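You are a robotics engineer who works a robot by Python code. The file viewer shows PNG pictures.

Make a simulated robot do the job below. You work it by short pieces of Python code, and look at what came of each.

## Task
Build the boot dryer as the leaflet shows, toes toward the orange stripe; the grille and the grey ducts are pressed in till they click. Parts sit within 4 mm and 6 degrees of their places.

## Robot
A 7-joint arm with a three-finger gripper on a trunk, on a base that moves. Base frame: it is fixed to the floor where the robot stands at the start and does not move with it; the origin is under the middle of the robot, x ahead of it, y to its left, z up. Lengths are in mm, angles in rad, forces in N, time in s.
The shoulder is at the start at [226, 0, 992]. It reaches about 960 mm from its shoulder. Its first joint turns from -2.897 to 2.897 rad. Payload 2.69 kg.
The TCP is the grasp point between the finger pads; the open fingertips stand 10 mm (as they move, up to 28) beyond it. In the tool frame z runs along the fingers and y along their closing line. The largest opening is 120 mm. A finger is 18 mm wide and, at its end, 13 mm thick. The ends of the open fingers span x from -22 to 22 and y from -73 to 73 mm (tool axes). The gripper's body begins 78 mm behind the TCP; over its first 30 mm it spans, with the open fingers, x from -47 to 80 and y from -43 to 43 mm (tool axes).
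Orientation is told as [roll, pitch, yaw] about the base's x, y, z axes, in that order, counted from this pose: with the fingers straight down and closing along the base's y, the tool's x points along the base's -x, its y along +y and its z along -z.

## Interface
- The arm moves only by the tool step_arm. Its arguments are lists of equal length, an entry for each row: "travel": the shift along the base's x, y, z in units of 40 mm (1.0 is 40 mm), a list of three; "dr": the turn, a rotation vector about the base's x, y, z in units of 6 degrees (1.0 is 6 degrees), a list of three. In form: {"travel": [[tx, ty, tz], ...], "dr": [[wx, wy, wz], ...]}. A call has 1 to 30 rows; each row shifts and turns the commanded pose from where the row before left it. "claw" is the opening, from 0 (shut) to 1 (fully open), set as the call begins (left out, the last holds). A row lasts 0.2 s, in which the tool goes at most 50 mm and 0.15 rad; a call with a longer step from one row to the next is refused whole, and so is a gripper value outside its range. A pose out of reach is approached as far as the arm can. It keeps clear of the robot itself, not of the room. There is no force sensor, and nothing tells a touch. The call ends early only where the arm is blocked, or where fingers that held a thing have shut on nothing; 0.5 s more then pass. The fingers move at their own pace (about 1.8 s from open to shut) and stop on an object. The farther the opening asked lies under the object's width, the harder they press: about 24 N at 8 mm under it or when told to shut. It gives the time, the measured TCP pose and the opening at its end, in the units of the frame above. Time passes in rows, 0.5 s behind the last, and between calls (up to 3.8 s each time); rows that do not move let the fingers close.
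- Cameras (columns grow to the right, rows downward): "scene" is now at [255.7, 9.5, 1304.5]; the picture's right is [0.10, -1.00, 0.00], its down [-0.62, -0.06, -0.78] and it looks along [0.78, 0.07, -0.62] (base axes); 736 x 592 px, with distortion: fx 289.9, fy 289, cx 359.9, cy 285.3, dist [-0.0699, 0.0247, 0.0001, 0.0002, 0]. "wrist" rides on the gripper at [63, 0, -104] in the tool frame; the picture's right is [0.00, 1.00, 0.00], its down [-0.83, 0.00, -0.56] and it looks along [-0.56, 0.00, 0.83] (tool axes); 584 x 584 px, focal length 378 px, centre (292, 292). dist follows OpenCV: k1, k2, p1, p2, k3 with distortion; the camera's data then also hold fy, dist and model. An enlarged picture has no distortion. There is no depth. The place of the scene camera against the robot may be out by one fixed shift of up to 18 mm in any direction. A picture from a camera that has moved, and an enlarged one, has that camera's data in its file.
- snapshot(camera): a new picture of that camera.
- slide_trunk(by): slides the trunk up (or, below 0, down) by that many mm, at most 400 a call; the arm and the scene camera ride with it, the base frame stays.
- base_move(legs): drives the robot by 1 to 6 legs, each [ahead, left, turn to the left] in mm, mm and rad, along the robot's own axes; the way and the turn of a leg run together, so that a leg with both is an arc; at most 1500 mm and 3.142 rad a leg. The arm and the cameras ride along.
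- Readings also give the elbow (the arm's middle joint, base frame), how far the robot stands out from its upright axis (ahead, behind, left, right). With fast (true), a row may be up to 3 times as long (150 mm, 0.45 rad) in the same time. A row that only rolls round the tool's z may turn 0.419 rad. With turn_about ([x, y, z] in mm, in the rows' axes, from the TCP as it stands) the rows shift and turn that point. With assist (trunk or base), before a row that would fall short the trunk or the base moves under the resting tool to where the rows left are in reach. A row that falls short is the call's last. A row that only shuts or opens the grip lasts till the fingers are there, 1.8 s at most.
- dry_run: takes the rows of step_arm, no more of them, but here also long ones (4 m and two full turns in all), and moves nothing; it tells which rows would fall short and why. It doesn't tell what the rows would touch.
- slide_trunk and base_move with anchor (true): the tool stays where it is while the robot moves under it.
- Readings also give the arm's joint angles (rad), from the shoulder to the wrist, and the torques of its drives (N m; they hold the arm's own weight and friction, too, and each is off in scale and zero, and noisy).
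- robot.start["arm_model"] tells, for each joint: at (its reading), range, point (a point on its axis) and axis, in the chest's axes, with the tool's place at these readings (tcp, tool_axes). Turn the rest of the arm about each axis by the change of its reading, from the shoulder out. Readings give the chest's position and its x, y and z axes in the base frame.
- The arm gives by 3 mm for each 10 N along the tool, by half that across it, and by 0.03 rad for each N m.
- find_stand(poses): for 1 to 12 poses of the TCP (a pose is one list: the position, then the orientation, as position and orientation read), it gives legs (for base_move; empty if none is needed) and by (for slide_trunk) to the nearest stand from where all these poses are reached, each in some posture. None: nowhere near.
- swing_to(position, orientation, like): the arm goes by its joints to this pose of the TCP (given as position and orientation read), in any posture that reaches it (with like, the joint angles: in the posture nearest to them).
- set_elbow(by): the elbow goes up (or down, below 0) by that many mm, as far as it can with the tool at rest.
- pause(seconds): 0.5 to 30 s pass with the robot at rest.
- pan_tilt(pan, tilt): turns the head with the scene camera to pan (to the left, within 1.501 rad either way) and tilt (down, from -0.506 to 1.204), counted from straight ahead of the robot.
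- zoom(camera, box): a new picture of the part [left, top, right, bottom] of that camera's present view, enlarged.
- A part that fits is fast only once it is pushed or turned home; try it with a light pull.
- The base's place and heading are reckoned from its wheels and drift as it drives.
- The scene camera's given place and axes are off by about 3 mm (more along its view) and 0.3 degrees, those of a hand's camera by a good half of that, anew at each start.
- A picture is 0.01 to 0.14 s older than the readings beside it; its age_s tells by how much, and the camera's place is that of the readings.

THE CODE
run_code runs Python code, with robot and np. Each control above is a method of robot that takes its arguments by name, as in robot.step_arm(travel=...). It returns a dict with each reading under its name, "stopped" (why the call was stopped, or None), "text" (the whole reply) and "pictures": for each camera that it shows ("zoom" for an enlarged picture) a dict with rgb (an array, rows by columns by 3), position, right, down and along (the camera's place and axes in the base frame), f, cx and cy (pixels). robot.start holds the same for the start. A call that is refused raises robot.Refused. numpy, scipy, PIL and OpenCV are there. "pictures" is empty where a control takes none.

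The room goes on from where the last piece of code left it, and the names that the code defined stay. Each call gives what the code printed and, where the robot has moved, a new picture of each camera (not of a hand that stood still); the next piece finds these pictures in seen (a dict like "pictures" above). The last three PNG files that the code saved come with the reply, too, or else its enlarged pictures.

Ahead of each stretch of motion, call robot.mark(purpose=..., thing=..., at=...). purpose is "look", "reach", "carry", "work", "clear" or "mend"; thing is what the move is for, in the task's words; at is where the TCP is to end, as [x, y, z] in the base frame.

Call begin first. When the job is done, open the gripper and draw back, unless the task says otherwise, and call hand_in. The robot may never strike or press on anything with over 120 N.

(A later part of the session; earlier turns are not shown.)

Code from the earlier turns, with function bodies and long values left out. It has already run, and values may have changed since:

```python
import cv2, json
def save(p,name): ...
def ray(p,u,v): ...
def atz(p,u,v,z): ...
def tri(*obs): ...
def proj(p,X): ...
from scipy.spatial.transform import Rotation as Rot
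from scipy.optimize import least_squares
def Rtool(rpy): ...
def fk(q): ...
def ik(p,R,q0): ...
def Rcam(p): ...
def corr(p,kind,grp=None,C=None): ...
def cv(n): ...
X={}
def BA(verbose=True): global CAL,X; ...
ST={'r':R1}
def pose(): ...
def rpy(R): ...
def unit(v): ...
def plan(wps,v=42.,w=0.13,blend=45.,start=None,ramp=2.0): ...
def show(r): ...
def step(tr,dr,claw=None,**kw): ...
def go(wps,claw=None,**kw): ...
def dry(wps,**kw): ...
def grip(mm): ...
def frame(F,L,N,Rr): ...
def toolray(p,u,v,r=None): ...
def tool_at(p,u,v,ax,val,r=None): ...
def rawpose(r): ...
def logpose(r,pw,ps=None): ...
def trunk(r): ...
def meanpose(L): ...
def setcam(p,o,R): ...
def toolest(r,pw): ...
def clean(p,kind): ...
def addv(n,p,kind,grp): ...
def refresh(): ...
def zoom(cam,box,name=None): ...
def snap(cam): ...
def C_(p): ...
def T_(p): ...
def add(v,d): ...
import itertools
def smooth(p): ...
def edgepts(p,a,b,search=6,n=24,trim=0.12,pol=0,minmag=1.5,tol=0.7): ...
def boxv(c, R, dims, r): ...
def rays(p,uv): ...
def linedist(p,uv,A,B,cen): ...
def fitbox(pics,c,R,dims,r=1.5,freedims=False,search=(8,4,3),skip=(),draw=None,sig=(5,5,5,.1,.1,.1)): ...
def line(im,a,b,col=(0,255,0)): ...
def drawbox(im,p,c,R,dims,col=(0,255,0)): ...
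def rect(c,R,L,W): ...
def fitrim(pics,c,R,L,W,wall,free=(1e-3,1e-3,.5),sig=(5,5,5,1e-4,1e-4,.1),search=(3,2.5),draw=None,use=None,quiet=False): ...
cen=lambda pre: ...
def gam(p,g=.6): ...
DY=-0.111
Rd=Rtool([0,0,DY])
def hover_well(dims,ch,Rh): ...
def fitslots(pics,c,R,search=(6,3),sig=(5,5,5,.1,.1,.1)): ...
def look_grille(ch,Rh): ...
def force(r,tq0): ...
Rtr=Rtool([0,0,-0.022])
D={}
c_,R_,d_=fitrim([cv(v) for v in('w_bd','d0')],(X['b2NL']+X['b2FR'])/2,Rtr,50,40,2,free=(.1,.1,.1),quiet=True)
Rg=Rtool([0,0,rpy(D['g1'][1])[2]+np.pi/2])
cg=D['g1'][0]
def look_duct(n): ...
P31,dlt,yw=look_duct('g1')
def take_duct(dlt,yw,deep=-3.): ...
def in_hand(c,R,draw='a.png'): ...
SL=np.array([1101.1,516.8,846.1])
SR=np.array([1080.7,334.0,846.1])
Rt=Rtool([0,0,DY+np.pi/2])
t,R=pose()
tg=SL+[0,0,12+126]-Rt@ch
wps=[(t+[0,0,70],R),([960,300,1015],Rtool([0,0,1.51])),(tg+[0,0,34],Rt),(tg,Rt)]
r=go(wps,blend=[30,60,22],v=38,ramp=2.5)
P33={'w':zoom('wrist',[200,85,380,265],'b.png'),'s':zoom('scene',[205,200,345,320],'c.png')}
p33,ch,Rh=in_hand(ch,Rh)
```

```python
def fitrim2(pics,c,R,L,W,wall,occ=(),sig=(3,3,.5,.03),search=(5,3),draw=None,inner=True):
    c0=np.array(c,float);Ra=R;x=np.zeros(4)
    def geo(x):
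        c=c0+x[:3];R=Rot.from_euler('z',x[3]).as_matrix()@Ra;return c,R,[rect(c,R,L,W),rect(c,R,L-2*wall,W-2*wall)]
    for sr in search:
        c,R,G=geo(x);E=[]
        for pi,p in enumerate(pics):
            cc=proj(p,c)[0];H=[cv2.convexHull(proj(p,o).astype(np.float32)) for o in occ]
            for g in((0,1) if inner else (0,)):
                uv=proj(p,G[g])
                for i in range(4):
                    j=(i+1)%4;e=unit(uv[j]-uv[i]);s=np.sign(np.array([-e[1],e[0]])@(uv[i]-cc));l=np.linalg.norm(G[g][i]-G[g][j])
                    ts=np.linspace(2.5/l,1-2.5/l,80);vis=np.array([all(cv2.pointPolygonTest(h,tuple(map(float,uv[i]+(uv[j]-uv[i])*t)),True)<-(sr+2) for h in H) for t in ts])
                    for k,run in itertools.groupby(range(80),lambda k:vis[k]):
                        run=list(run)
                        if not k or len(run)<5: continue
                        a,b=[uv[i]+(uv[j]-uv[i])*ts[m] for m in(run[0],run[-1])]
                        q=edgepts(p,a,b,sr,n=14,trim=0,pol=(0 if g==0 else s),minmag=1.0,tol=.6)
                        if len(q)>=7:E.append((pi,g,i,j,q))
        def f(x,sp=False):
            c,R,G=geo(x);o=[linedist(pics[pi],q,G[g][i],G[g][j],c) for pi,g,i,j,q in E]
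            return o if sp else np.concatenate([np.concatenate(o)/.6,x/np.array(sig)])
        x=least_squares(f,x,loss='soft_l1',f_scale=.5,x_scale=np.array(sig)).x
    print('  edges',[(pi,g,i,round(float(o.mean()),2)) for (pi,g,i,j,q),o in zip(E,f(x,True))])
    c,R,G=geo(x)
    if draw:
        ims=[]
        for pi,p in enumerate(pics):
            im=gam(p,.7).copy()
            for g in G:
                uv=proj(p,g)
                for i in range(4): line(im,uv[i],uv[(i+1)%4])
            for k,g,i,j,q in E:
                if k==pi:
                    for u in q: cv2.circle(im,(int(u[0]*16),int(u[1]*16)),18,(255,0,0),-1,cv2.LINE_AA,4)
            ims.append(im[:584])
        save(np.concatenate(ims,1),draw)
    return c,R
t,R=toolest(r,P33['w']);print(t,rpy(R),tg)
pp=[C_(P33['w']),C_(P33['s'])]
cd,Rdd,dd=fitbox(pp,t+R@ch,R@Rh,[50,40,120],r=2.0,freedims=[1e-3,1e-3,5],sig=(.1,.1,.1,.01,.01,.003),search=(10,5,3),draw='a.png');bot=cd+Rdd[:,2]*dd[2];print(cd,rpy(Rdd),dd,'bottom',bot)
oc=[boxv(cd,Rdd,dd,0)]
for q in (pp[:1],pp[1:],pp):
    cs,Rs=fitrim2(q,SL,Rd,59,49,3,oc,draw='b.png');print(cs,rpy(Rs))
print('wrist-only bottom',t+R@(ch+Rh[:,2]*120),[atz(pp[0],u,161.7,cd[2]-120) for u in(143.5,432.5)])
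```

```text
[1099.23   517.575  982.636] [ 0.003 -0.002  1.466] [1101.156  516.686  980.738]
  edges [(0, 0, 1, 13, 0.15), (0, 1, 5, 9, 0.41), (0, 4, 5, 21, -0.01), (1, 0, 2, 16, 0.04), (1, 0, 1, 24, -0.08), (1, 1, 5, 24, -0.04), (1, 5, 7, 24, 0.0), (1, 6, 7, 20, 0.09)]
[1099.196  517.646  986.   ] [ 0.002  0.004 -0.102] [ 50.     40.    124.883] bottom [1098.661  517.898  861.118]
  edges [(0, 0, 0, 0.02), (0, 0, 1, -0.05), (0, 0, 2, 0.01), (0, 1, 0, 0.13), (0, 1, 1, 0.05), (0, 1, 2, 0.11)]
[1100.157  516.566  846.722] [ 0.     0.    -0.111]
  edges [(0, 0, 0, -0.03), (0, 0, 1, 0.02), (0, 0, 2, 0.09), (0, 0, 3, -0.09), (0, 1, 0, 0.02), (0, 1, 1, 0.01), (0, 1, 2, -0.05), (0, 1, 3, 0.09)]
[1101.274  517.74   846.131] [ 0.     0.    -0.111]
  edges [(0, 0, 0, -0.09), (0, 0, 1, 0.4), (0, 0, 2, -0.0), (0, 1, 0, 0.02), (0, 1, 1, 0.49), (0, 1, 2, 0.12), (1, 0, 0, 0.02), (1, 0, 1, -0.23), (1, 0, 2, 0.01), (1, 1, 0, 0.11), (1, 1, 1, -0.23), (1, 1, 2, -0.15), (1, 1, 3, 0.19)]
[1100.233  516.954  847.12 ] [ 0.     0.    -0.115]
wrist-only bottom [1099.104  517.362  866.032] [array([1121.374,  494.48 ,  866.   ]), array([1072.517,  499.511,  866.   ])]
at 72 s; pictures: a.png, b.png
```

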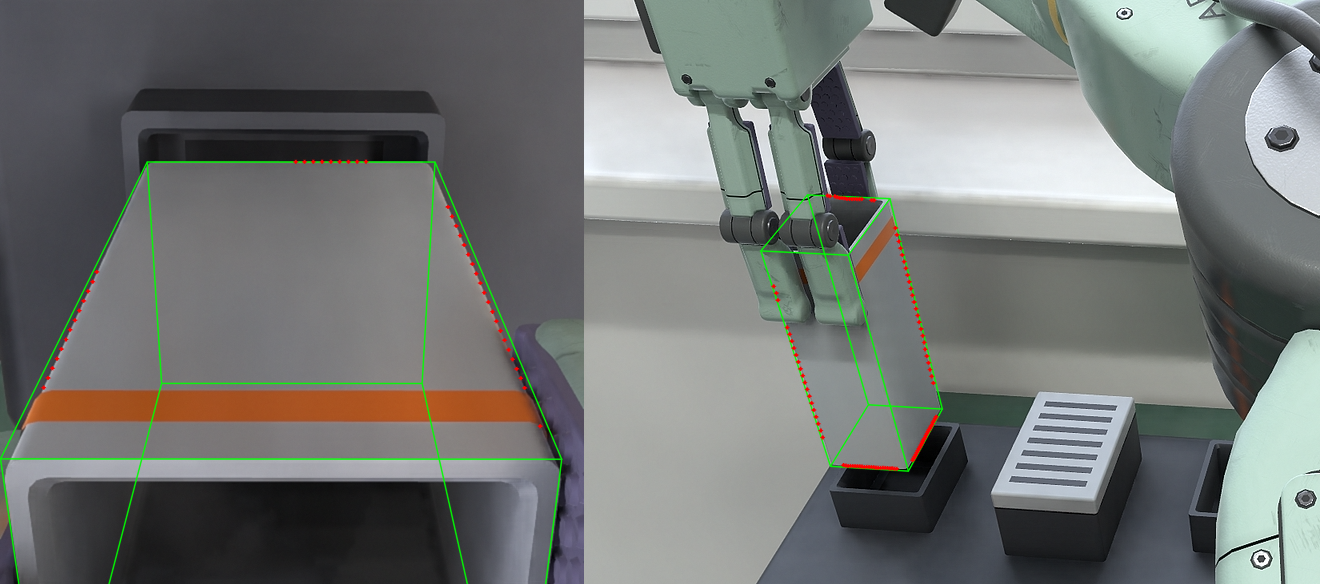

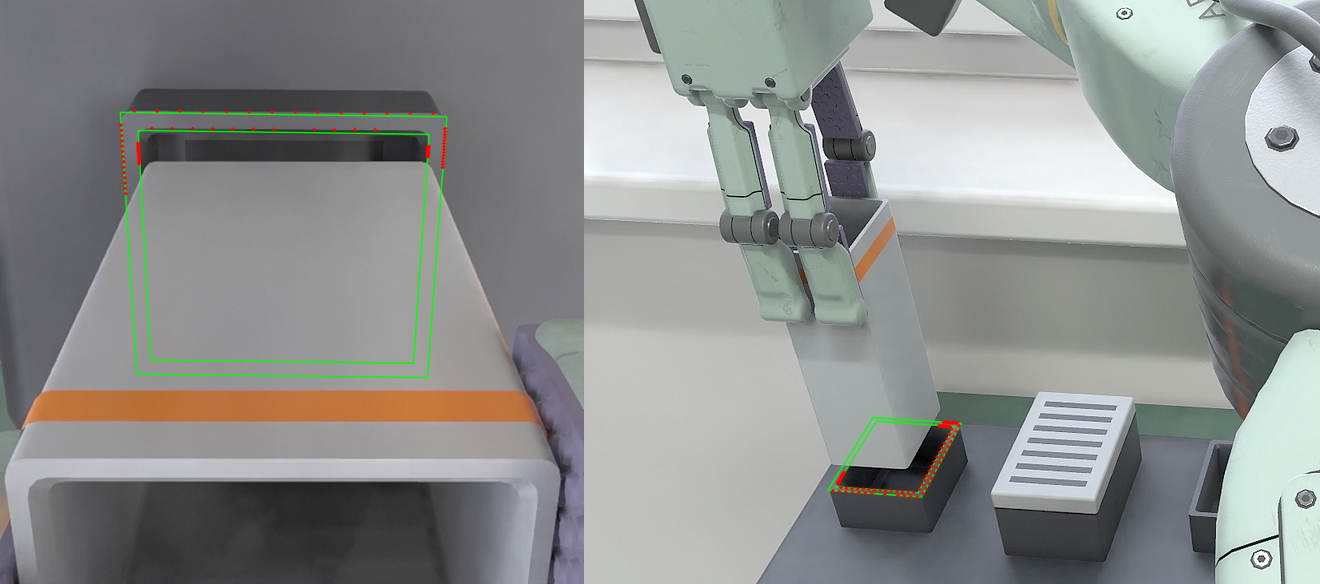

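```python
tqf=np.array(r['joint torques'])
t,R=pose();Rn=Rot.from_rotvec([0,0,-0.006]).as_matrix()@R
r=go([(t+[1.1,-0.8,-10],Rn),(t+[1.1,-0.8,-36],None)],v=9,blend=3);print(force(r,tqf))
s=zoom('scene',[205,200,345,320],'c.png')
```

```text
t 73.6 pos [1102.9, 516.7, 946.7] ori [0.003, -0.002, 1.458] open 50.1 stop None 
  q [0.007, 1.913, -1.592, 0.993, 1.876, -1.738, -0.553] tq [-0.91, 22.16, 8.0, -3.27, -0.13, 0.06, -0.09] elb [857.8, 259.6, 1113.6] chest [416.1, 272.5, 992.9]
[0.495 0.453 0.691]
at 74 s; pictures: scene, wrist, c.png
```

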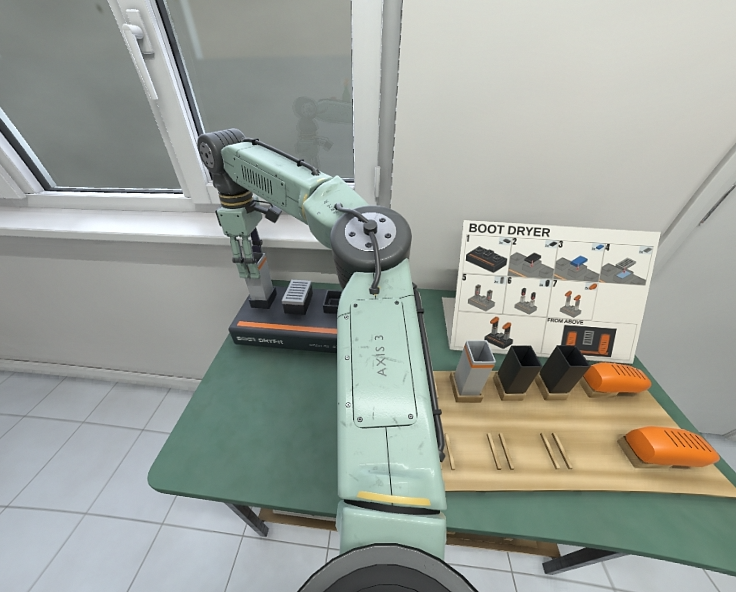

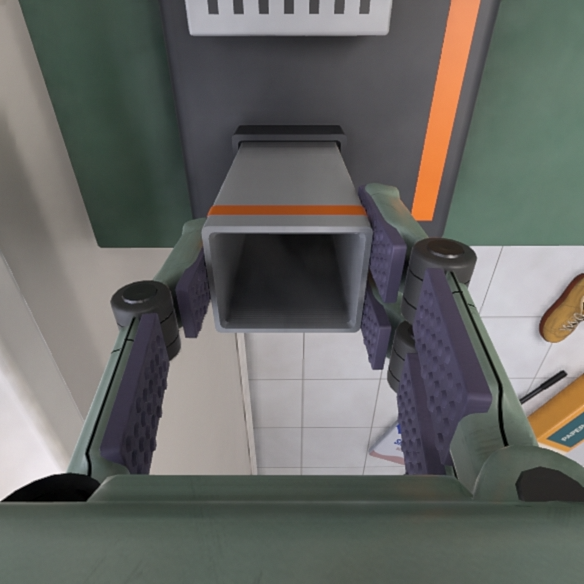

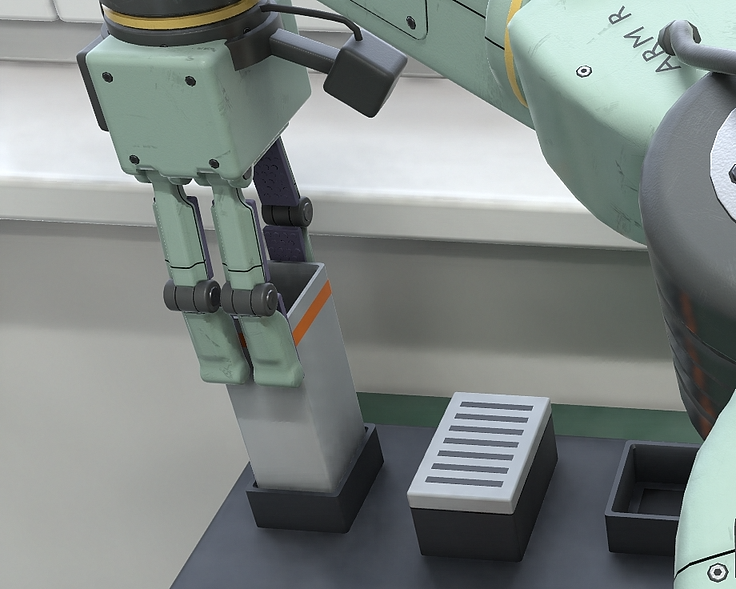

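```python
import io,contextlib
def quiet(f,*a,**k):
    with contextlib.redirect_stdout(io.StringIO()): return f(*a,**k)
def duct_state(S,ch,Rh):
    r=ST['r'];p,ch,Rh=quiet(in_hand,ch,Rh);q=zoom('wrist',[220,90,360,230]);t,R=toolest(r,q)
    cd,Rdd=t+R@ch,R@Rh
    cs,Rs=quiet(fitrim2,[C_(q)],S,Rd,59,49,3,[boxv(cd,Rdd,[50,40,cd[2]-S[2]],0)],sig=(3,3,3,.03),search=(8,4,3),inner=False,draw='b.png')
    print('  in hand',ch,'top',cd,'socket',cs,'top-socket',cd-cs,'tilt',rpy(Rdd));return ch,Rh
ch,Rh=duct_state(SL,ch,Rh)
robot.mark(purpose='work',thing='grey duct',at=[SL[0],SL[1],942.5])
r=step([[0,0,-2/40]]*2,[[0,0,0]]*2);print(force(r,tqf));ch,Rh=duct_state(SL,ch,Rh)
r=step([[0,0,-3/40]]*3,[[0,0,0]]*3);print(force(r,tqf));ch,Rh=duct_state(SL,ch,Rh)
```

```text
in hand [-0.074  0.054 -3.294] top [1102.365  516.31   948.985] socket [1101.72   516.397  845.901] top-socket [  0.644  -0.087 103.084] tilt [-0.001  0.003 -0.11 ]
t 74.2 pos [1101.7, 516.7, 945.4] ori [0.001, -0.002, 1.456] open 50.1 stop None 
  q [0.009, 1.909, -1.592, 1.0, 1.873, -1.733, -0.548] tq [0.42, 19.44, 7.71, -2.09, -0.08, 0.25, 0.03] elb [854.0, 256.6, 1109.3] chest [415.7, 272.5, 993.0]
[ 0.639  0.818 -2.501]
  in hand [-0.061  0.083 -3.321] top [1101.142  516.886  948.609] socket [1100.881  517.005  846.905] top-socket [  0.261  -0.119 101.704] tilt [-0.001  0.    -0.113]
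t 75.0 pos [1101.8, 515.8, 943.2] ori [0.0, -0.005, 1.457] open 50.1 stop None 
  q [0.01, 1.904, -1.588, 1.004, 1.866, -1.731, -0.546] tq [0.45, 11.86, 2.8, -0.73, -0.05, 0.35, 0.06] elb [859.1, 258.5, 1108.5] chest [415.2, 271.2, 992.0]
[  1.007   0.916 -17.547]
  in hand [-0.049  0.096 -3.417] top [1101.178  515.956  947.219] socket [1101.441  516.07   846.503] top-socket [ -0.263  -0.114 100.716] tilt [-0.002 -0.003 -0.112]
at 75 s; pictures: scene, wrist, a.png, b.png
```

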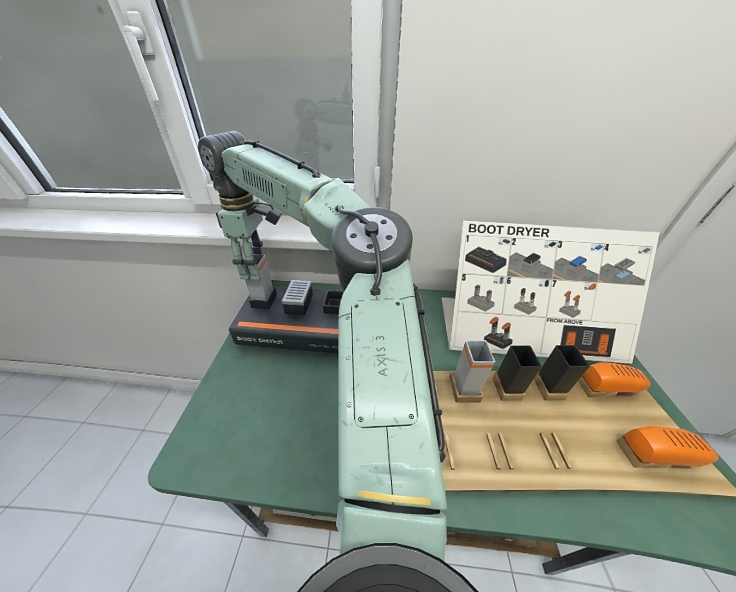

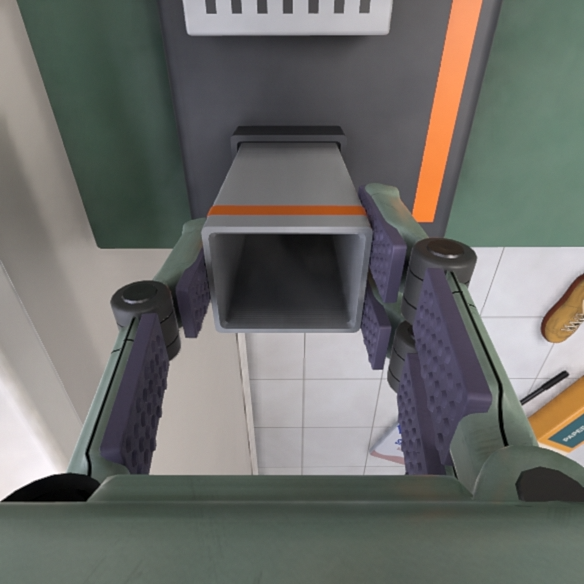

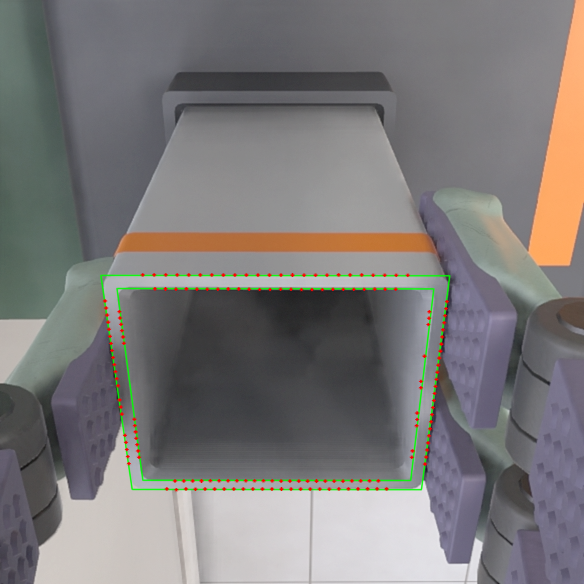

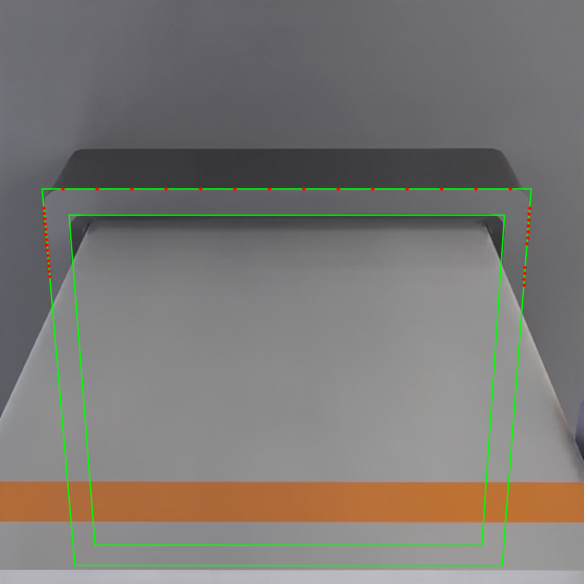

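```python
r=step([[0,0,-2.5/40]]*2,[[0,0,0]]*2);F=force(r,tqf);print(F);ch,Rh=duct_state(SL,ch,Rh)
up=pose()[0][2]-928.5-1.5;print(up)
r=step([[0,0,up/2/40]]*2,[[0,0,0]]*2);F=force(r,tqf);print(F);ch,Rh=duct_state(SL,ch,Rh)
```

```text
t 75.7 pos [1101.0, 516.9, 940.2] ori [-0.005, -0.008, 1.456] open 50.1 stop None 
  q [0.017, 1.899, -1.587, 1.016, 1.861, -1.723, -0.541] tq [-0.55, 10.31, 2.3, -0.52, 0.01, 0.21, -0.01] elb [857.5, 258.9, 1105.5] chest [415.0, 271.1, 991.8]
[  0.331   1.256 -19.766]
  in hand [-0.234  0.703 -4.106] top [1100.233  516.911  944.007] socket [1100.862  516.81   845.988] top-socket [-0.63   0.102 98.019] tilt [ 0.004  0.    -0.112]
10.200000000000045
t 76.2 pos [1101.1, 517.0, 940.0] ori [-0.001, -0.006, 1.457] open 50.1 stop None 
  q [0.017, 1.899, -1.581, 1.018, 1.859, -1.726, -0.541] tq [0.23, 21.2, 7.87, -2.11, -0.49, 0.81, 0.01] elb [857.5, 258.9, 1105.5] chest [415.9, 272.3, 991.3]
[ 3.149  1.82  -1.111]
  in hand [-1.44   0.981 -3.165] top [1100.45   518.699  942.76 ] socket [1101.02   517.154  845.847] top-socket [-0.57   1.546 96.913] tilt [-0.014  0.002 -0.113]
at 76 s; pictures: scene, wrist, a.png, b.png
```

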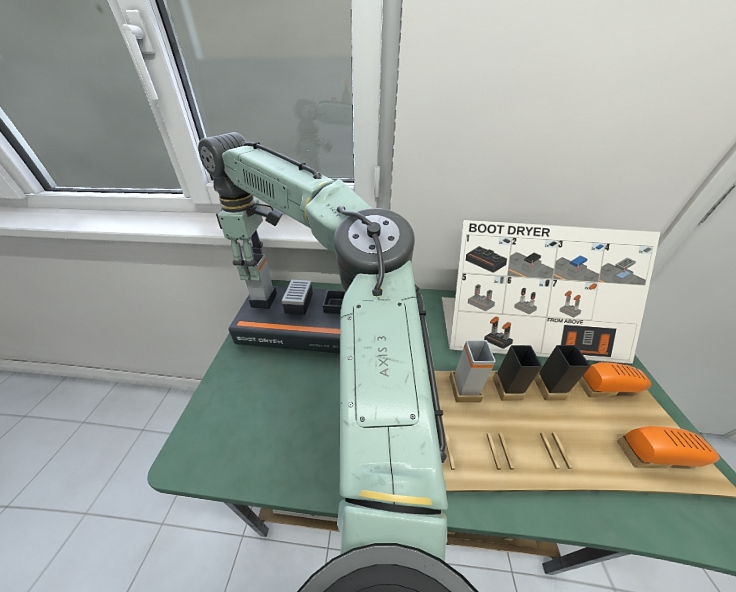

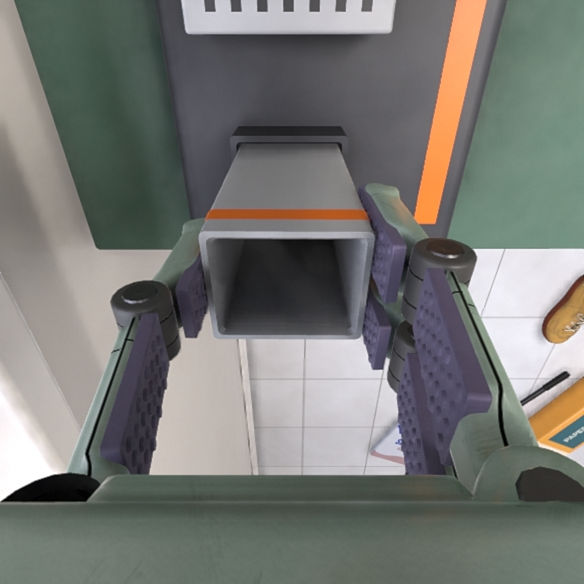

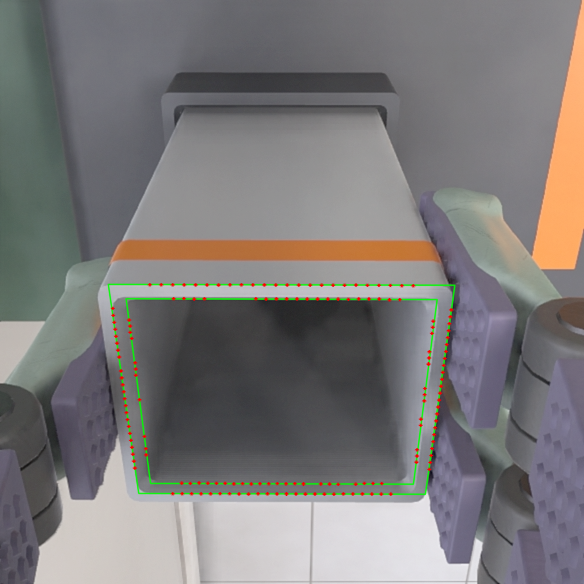

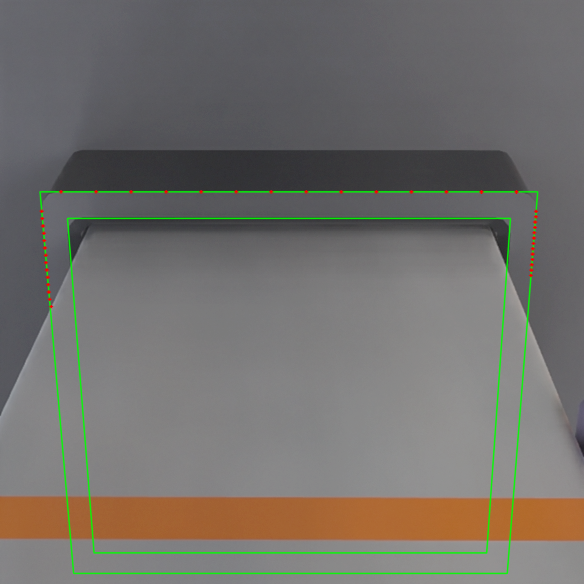

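```python
RZ90=Rot.from_euler('z',np.pi/2).as_matrix()
ch,Rh=duct_state(SL,np.array([0,0.1,-7.]),RZ90)
r=step([[0,0,1.7/40]],[[0,0,0]]);F=force(r,tqf);print(F);ch,Rh=duct_state(SL,ch,Rh)
```

```text
in hand [ 0.078  0.008 -6.923] top [1101.235  517.056  946.521] socket [1101.029  517.141  845.894] top-socket [  0.206  -0.085 100.627] tilt [-0.001  0.001 -0.114]
t 76.5 pos [1101.1, 517.0, 940.0] ori [0.0, -0.006, 1.457] open 50.1 stop None 
  q [0.017, 1.899, -1.581, 1.016, 1.859, -1.728, -0.541] tq [-0.25, 23.09, 8.46, -3.4, -0.67, 0.82, 0.0] elb [857.5, 258.9, 1105.5] chest [416.0, 272.4, 991.5]
[4.009 1.587 1.899]
  in hand [ 0.069  0.004 -6.887] top [1101.253  517.043  946.528] socket [1101.004  517.117  845.849] top-socket [  0.249  -0.074 100.678] tilt [-0.     0.003 -0.113]
at 77 s; pictures: scene, wrist, a.png, b.png
```

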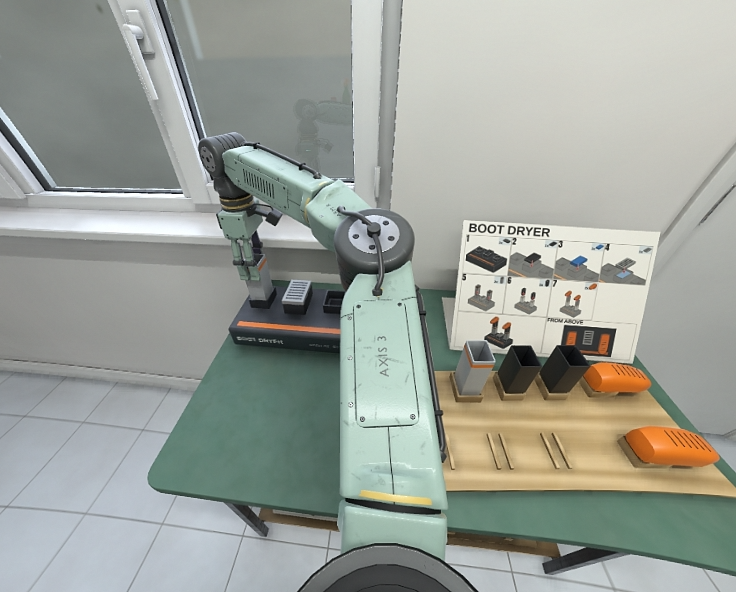

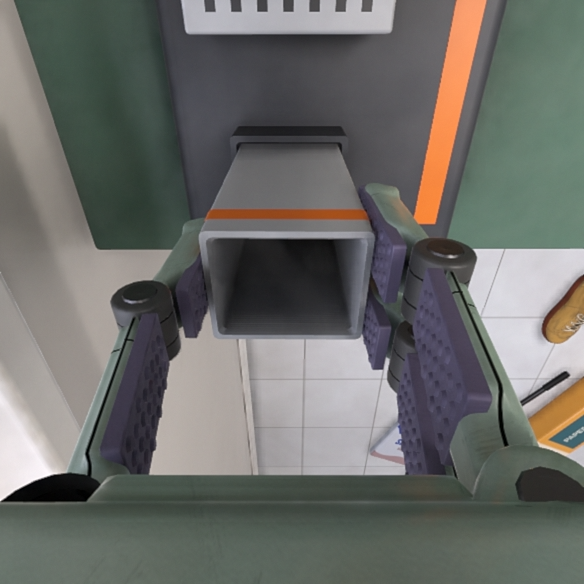

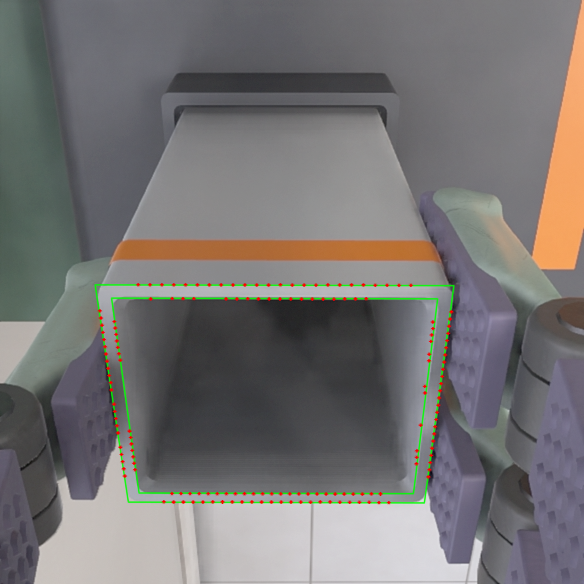

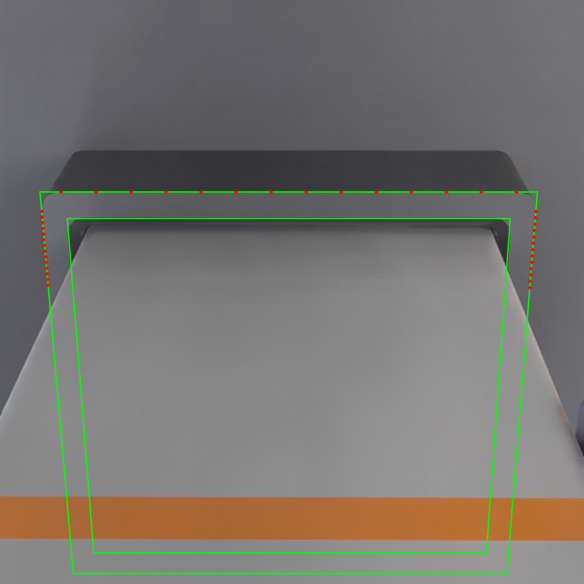

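```python
robot.mark(purpose='clear',thing='grey duct',at=[SL[0],SL[1],1000])
r=step([[0,0,-1.0/40]],[[0,0,0]],claw=66/120);print(force(r,tqf))
ch,Rh=duct_state(SL,ch+[0,0.8,0],Rh)
PG1={'w':zoom('wrist',[150,20,470,340]),'s':zoom('scene',[215,225,335,321],'c.png')}
```

```text
t 77.3 pos [1102.8, 517.5, 938.9] ori [0.005, 0.002, 1.457] open 66.5 stop None 
  q [0.007, 1.895, -1.585, 0.998, 1.857, -1.738, -0.548] tq [-0.01, 21.38, 7.45, -2.87, -0.04, -0.04, 0.02] elb [859.9, 257.1, 1106.8] chest [416.4, 272.5, 991.6]
[ 0.044 -0.152 -0.817]
  in hand [ 0.329  1.478 -7.733] top [1101.021  516.774  946.554] socket [1101.011  516.856  845.922] top-socket [  0.011  -0.081 100.632] tilt [-0.001  0.003 -0.112]
at 77 s; pictures: scene, wrist, a.png, b.png, c.png
```

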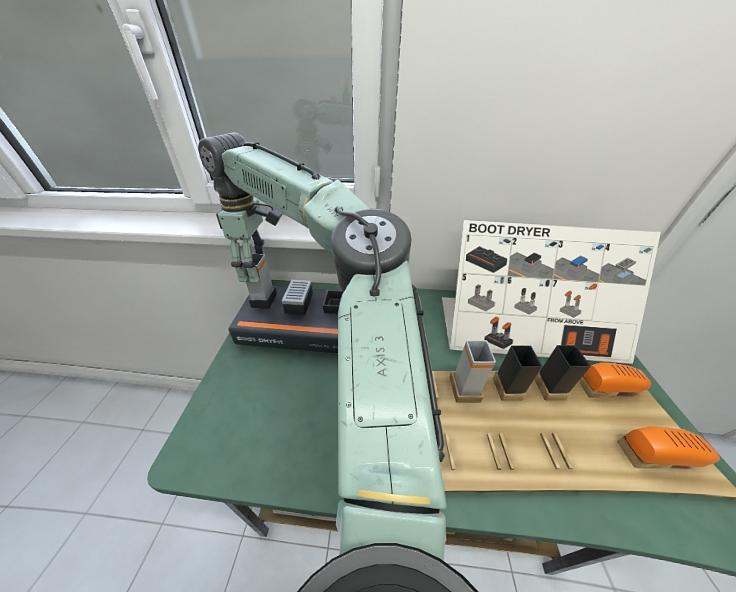

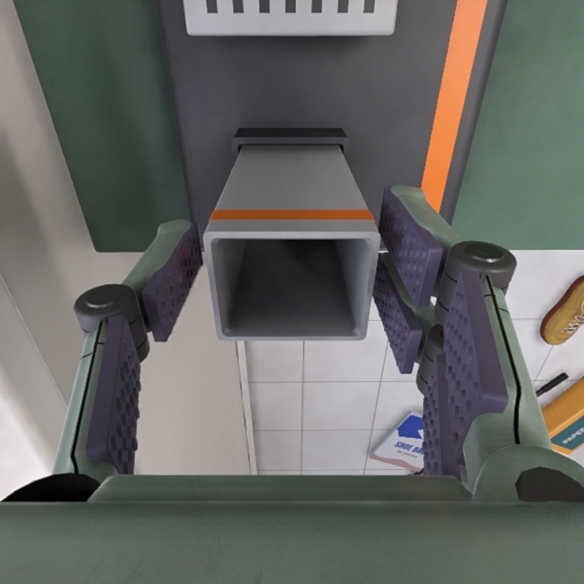

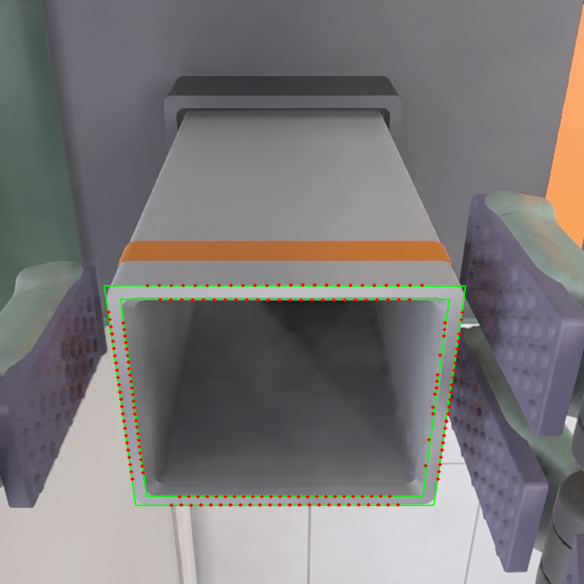

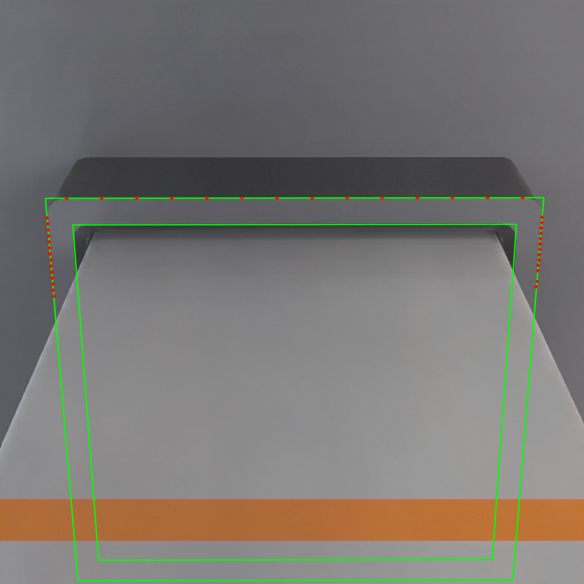

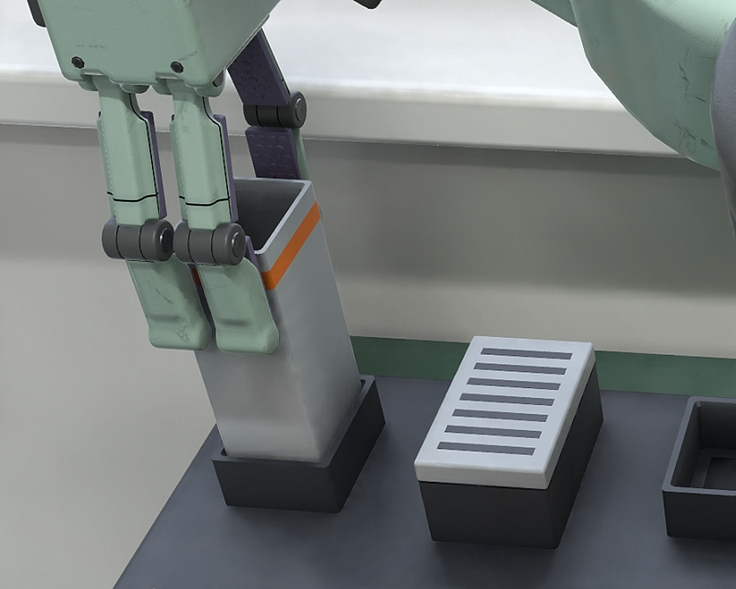

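```python
Rg=Rtool([0,0,rpy(D['g2'][1])[2]+np.pi/2]);cg=D['g2'][0]
t,R=pose()
wps=[(t+[-1,0,72],R),(cg+[0,0,70],Rg),(cg+[0,0,36],Rg)]
robot.mark(purpose='reach',thing='grey duct',at=(cg+[0,0,-3]).tolist())
r=go(wps,blend=[28,25])
P34,dlt,yw=look_duct('g2')
assert np.linalg.norm(dlt-[0,0,-36])<6
p35,ch,Rh=take_duct(dlt,yw)
```

```text
t 80.9 pos [876.1, 54.9, 928.4] ori [-0.004, 0.0, 1.54] open 66.5 stop None 
  q [1.456, 1.798, -1.243, 1.997, 1.916, -1.763, -1.033] tq [-0.38, 14.66, 9.87, -2.4, -0.03, 0.08, 0.05] elb [553.8, -86.9, 1082.9] chest [416.4, 272.5, 990.8]
  edges [(0, 0, 0, 24, 0.0), (0, 0, 1, 24, 0.14), (0, 0, 2, 24, -0.08), (0, 0, 3, 24, -0.11), (0, 1, 0, 14, 0.1), (0, 1, 1, 24, -0.25), (0, 1, 2, 24, 0.14), (0, 1, 3, 24, 0.02)]
[877.584  56.759 893.088] [ 0.    -0.    -0.022] [50.    40.     2.096] tool [-1.139 -1.225 35.733] [-0.004  0.     1.54 ]
t 82.2 pos [878.5, 56.9, 890.5] ori [0.005, 0.002, 1.556] open 62.1 stop None 
  q [1.456, 1.752, -1.314, 2.035, 1.852, -1.719, -1.037] tq [-0.02, 14.74, 9.08, -2.71, 0.04, 0.04, 0.01] elb [553.4, -89.3, 1063.9] chest [416.3, 272.7, 990.0]
t 82.9 pos [878.5, 57.0, 890.0] ori [0.002, 0.001, 1.556] open 50.1 stop None 
  q [1.456, 1.752, -1.314, 2.037, 1.852, -1.717, -1.035] tq [0.16, 14.26, 9.31, -2.26, -0.02, 0.0, 0.04] elb [553.3, -91.6, 1064.0] chest [416.3, 272.6, 990.0]
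  edges [(0, 0, 0, 24, 0.08), (0, 0, 1, 24, 0.07), (0, 0, 2, 23, -0.07), (0, 0, 3, 23, -0.09), (0, 1, 0, 11, -0.21), (0, 1, 1, 20, -0.09), (0, 1, 2, 12, 0.13), (0, 1, 3, 24, 0.09)]
in hand [ 0.08   0.194 -2.903] axis [ 0.    -0.003  1.   ] x [-0.002  1.     0.003] [50.   40.    2.08]
at 83 s; pictures: scene, wrist, a.png
```

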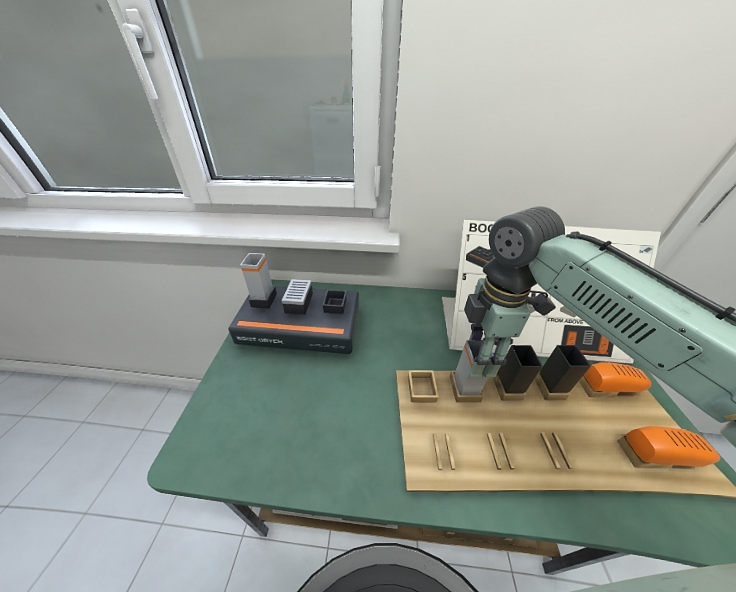

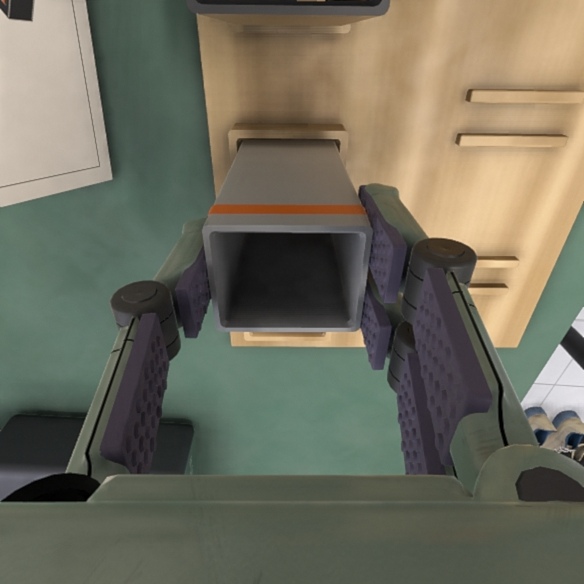

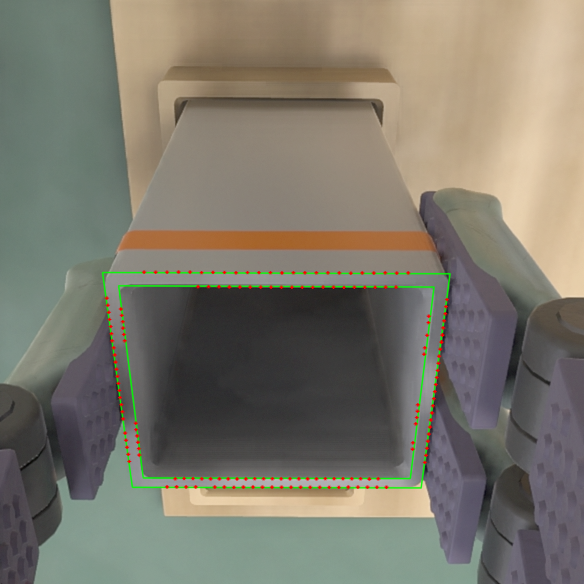

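```python
t,R=pose();tg=SR+[0,0,13+124]-Rt@ch
wps=[(t+[0,0,70],R),([945,190,1010],Rtool([0,0,1.51])),(tg+[0,0,32],Rt),(tg,Rt)]
robot.mark(purpose='carry',thing='grey duct',at=(tg-[0,0,36]).tolist())
r=go(wps,blend=[30,60,22],v=38,ramp=2.5);tqf=np.array(r['joint torques'])
P36={'w':zoom('wrist',[200,85,380,265]),'s':zoom('scene',[270,210,410,330])};logpose(r,P36['w'],P36['s'])
p36,ch,Rh=in_hand(ch,Rh)
t,R=toolest(r,P36['w']);print(t,rpy(R),tg)
pp=[C_(P36['w']),C_(P36['s'])]
cd,Rdd,dd=fitbox(pp,t+R@ch,R@Rh,[50,40,124.9],r=2.0,sig=(.1,.1,.1,.01,.01,.003),search=(8,5,3),draw='a.png');bot=cd+Rdd[:,2]*124;print(cd,rpy(Rdd),dd,'bottom',bot)
oc=[boxv(cd,Rdd,dd,0)]
for q in (pp[1:],pp[:1]):
    cs,Rs=fitrim2(q,SR,Rd,59,49,3,oc,draw='b.png',search=(7,4,3));print(cs,rpy(Rs))
print('wrist-only bottom',t+R@(ch+Rh[:,2]*124))
```

```text
t 86.1 pos [1081.7, 334.0, 982.2] ori [0.0, 0.0, 1.46] open 50.1 stop None 
  q [0.483, 1.993, -1.496, 1.318, 1.965, -1.742, -0.681] tq [0.15, 18.51, 9.13, -3.41, 0.11, -0.05, 0.0] elb [810.7, 109.9, 1143.1] chest [415.7, 272.3, 991.0]
  edges [(0, 0, 0, 24, 0.11), (0, 0, 1, 24, 0.07), (0, 0, 2, 24, -0.08), (0, 0, 3, 24, -0.08), (0, 1, 0, 15, -0.19), (0, 1, 1, 24, -0.07), (0, 1, 2, 14, 0.14), (0, 1, 3, 24, 0.08)]
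in hand [ 0.078  0.184 -2.833] axis [-0.002 -0.003  1.   ] x [-0.002  1.     0.003] [50.    40.     2.101]
[1081.582  334.075  981.473] [0.    0.001 1.461] [1080.902  334.058  980.197]
  edges [(0, 0, 1, 21, 0.06), (0, 1, 5, 24, -0.03), (0, 4, 5, 19, 0.07), (1, 2, 6, 9, 0.41), (1, 0, 2, 14, -0.51), (1, 0, 1, 23, 0.01), (1, 1, 5, 24, 0.04), (1, 5, 7, 24, -0.05), (1, 6, 7, 18, -0.04)]
[1081.26   334.043  982.745] [ 0.001 -0.005 -0.111] [ 50.   40.  124.9] bottom [1081.845  334.113  858.746]
  edges [(0, 0, 0, -0.03), (0, 0, 1, 0.05), (0, 0, 3, -0.06), (0, 1, 0, 0.03), (0, 1, 1, -0.33), (0, 1, 3, -0.0)]
[1080.676  334.385  846.047] [ 0.     0.    -0.108]
  edges [(0, 0, 0, 0.01), (0, 0, 1, -0.04), (0, 0, 2, 0.11), (0, 1, 0, 0.09), (0, 1, 1, 0.04)]
[1080.436  334.148  846.648] [ 0.    0.   -0.11]
wrist-only bottom [1081.715  334.16   860.307]
at 86 s; pictures: scene, wrist, a.png, b.png
```

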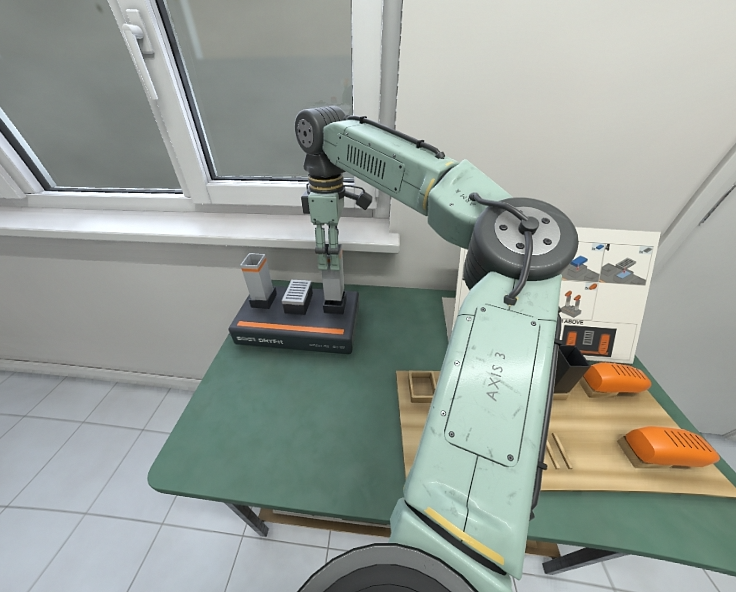

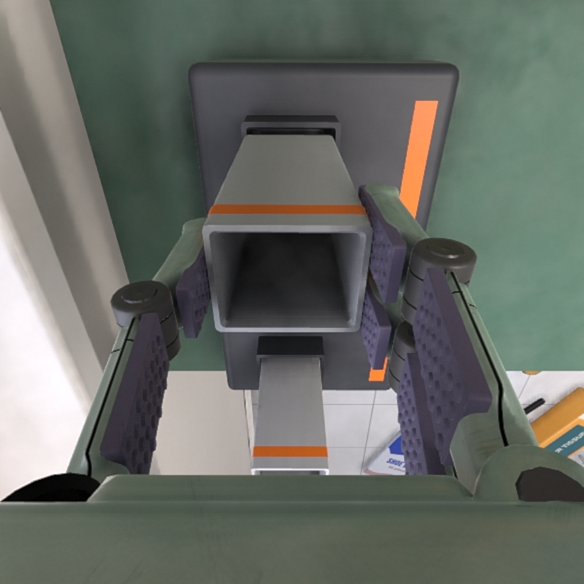

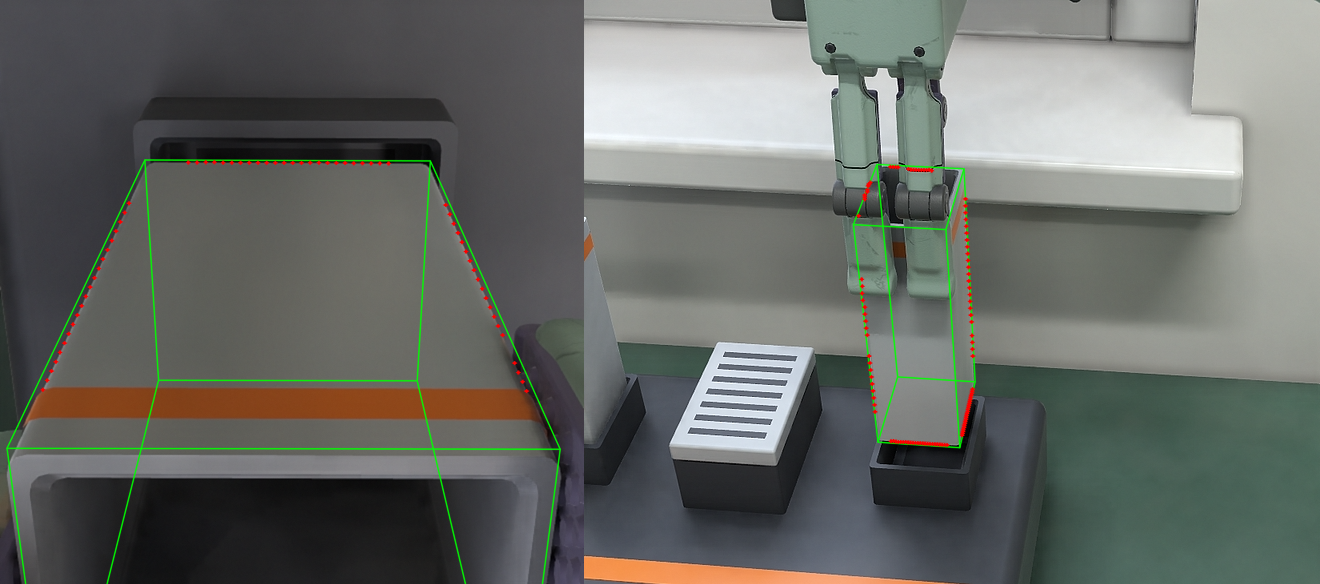

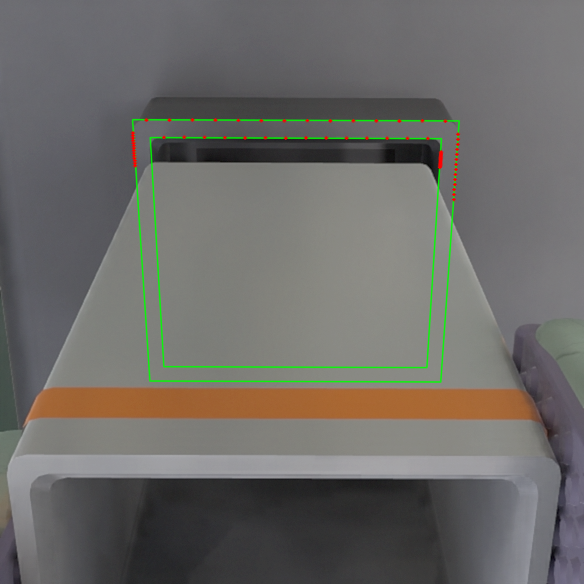

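```python
t,R=pose()
r=go([(t+[-1.3,0.1,-9],R),(t+[-1.3,0.1,-36.7],None)],v=10,blend=3);F=force(r,tqf);print(F)
ch,Rh=duct_state(SR,ch,Rh)
assert F[2]>-8
robot.mark(purpose='work',thing='grey duct',at=[SR[0],SR[1],943.5])
r=step([[0,0,-3/40]]*3,[[0,0,0]]*3);print(force(r,tqf));ch,Rh=duct_state(SR,ch,Rh)
```

```text
t 87.8 pos [1078.9, 333.7, 943.9] ori [-0.007, 0.001, 1.462] open 50.1 stop None 
  q [0.511, 1.958, -1.525, 1.395, 1.941, -1.676, -0.653] tq [0.36, 17.22, 8.21, -2.63, 0.43, -0.45, -0.03] elb [809.0, 100.5, 1129.1] chest [415.6, 272.2, 990.5]
[-2.135 -0.368 -2.491]
  in hand [ 0.102  0.183 -2.875] top [1078.534  333.542  947.617] socket [1079.942  333.971  845.907] top-socket [ -1.408  -0.429 101.71 ] tilt [ 0.    -0.009 -0.111]
t 88.6 pos [1079.6, 333.8, 943.5] ori [-0.01, -0.001, 1.46] open 49.3 stop None 
  q [0.51, 1.953, -1.525, 1.396, 1.932, -1.674, -0.651] tq [-0.15, 10.3, 3.3, 0.75, 0.99, -0.71, 0.09] elb [810.4, 101.7, 1127.3] chest [416.1, 272.9, 991.4]
[ -4.819   0.716 -17.673]
  in hand [ 0.083 -0.141 -3.113] top [1080.007  334.015  946.706] socket [1080.465  334.28   845.987] top-socket [ -0.458  -0.265 100.719] tilt [ 0.001 -0.004 -0.112]
at 89 s; pictures: scene, wrist, a.png, b.png
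```

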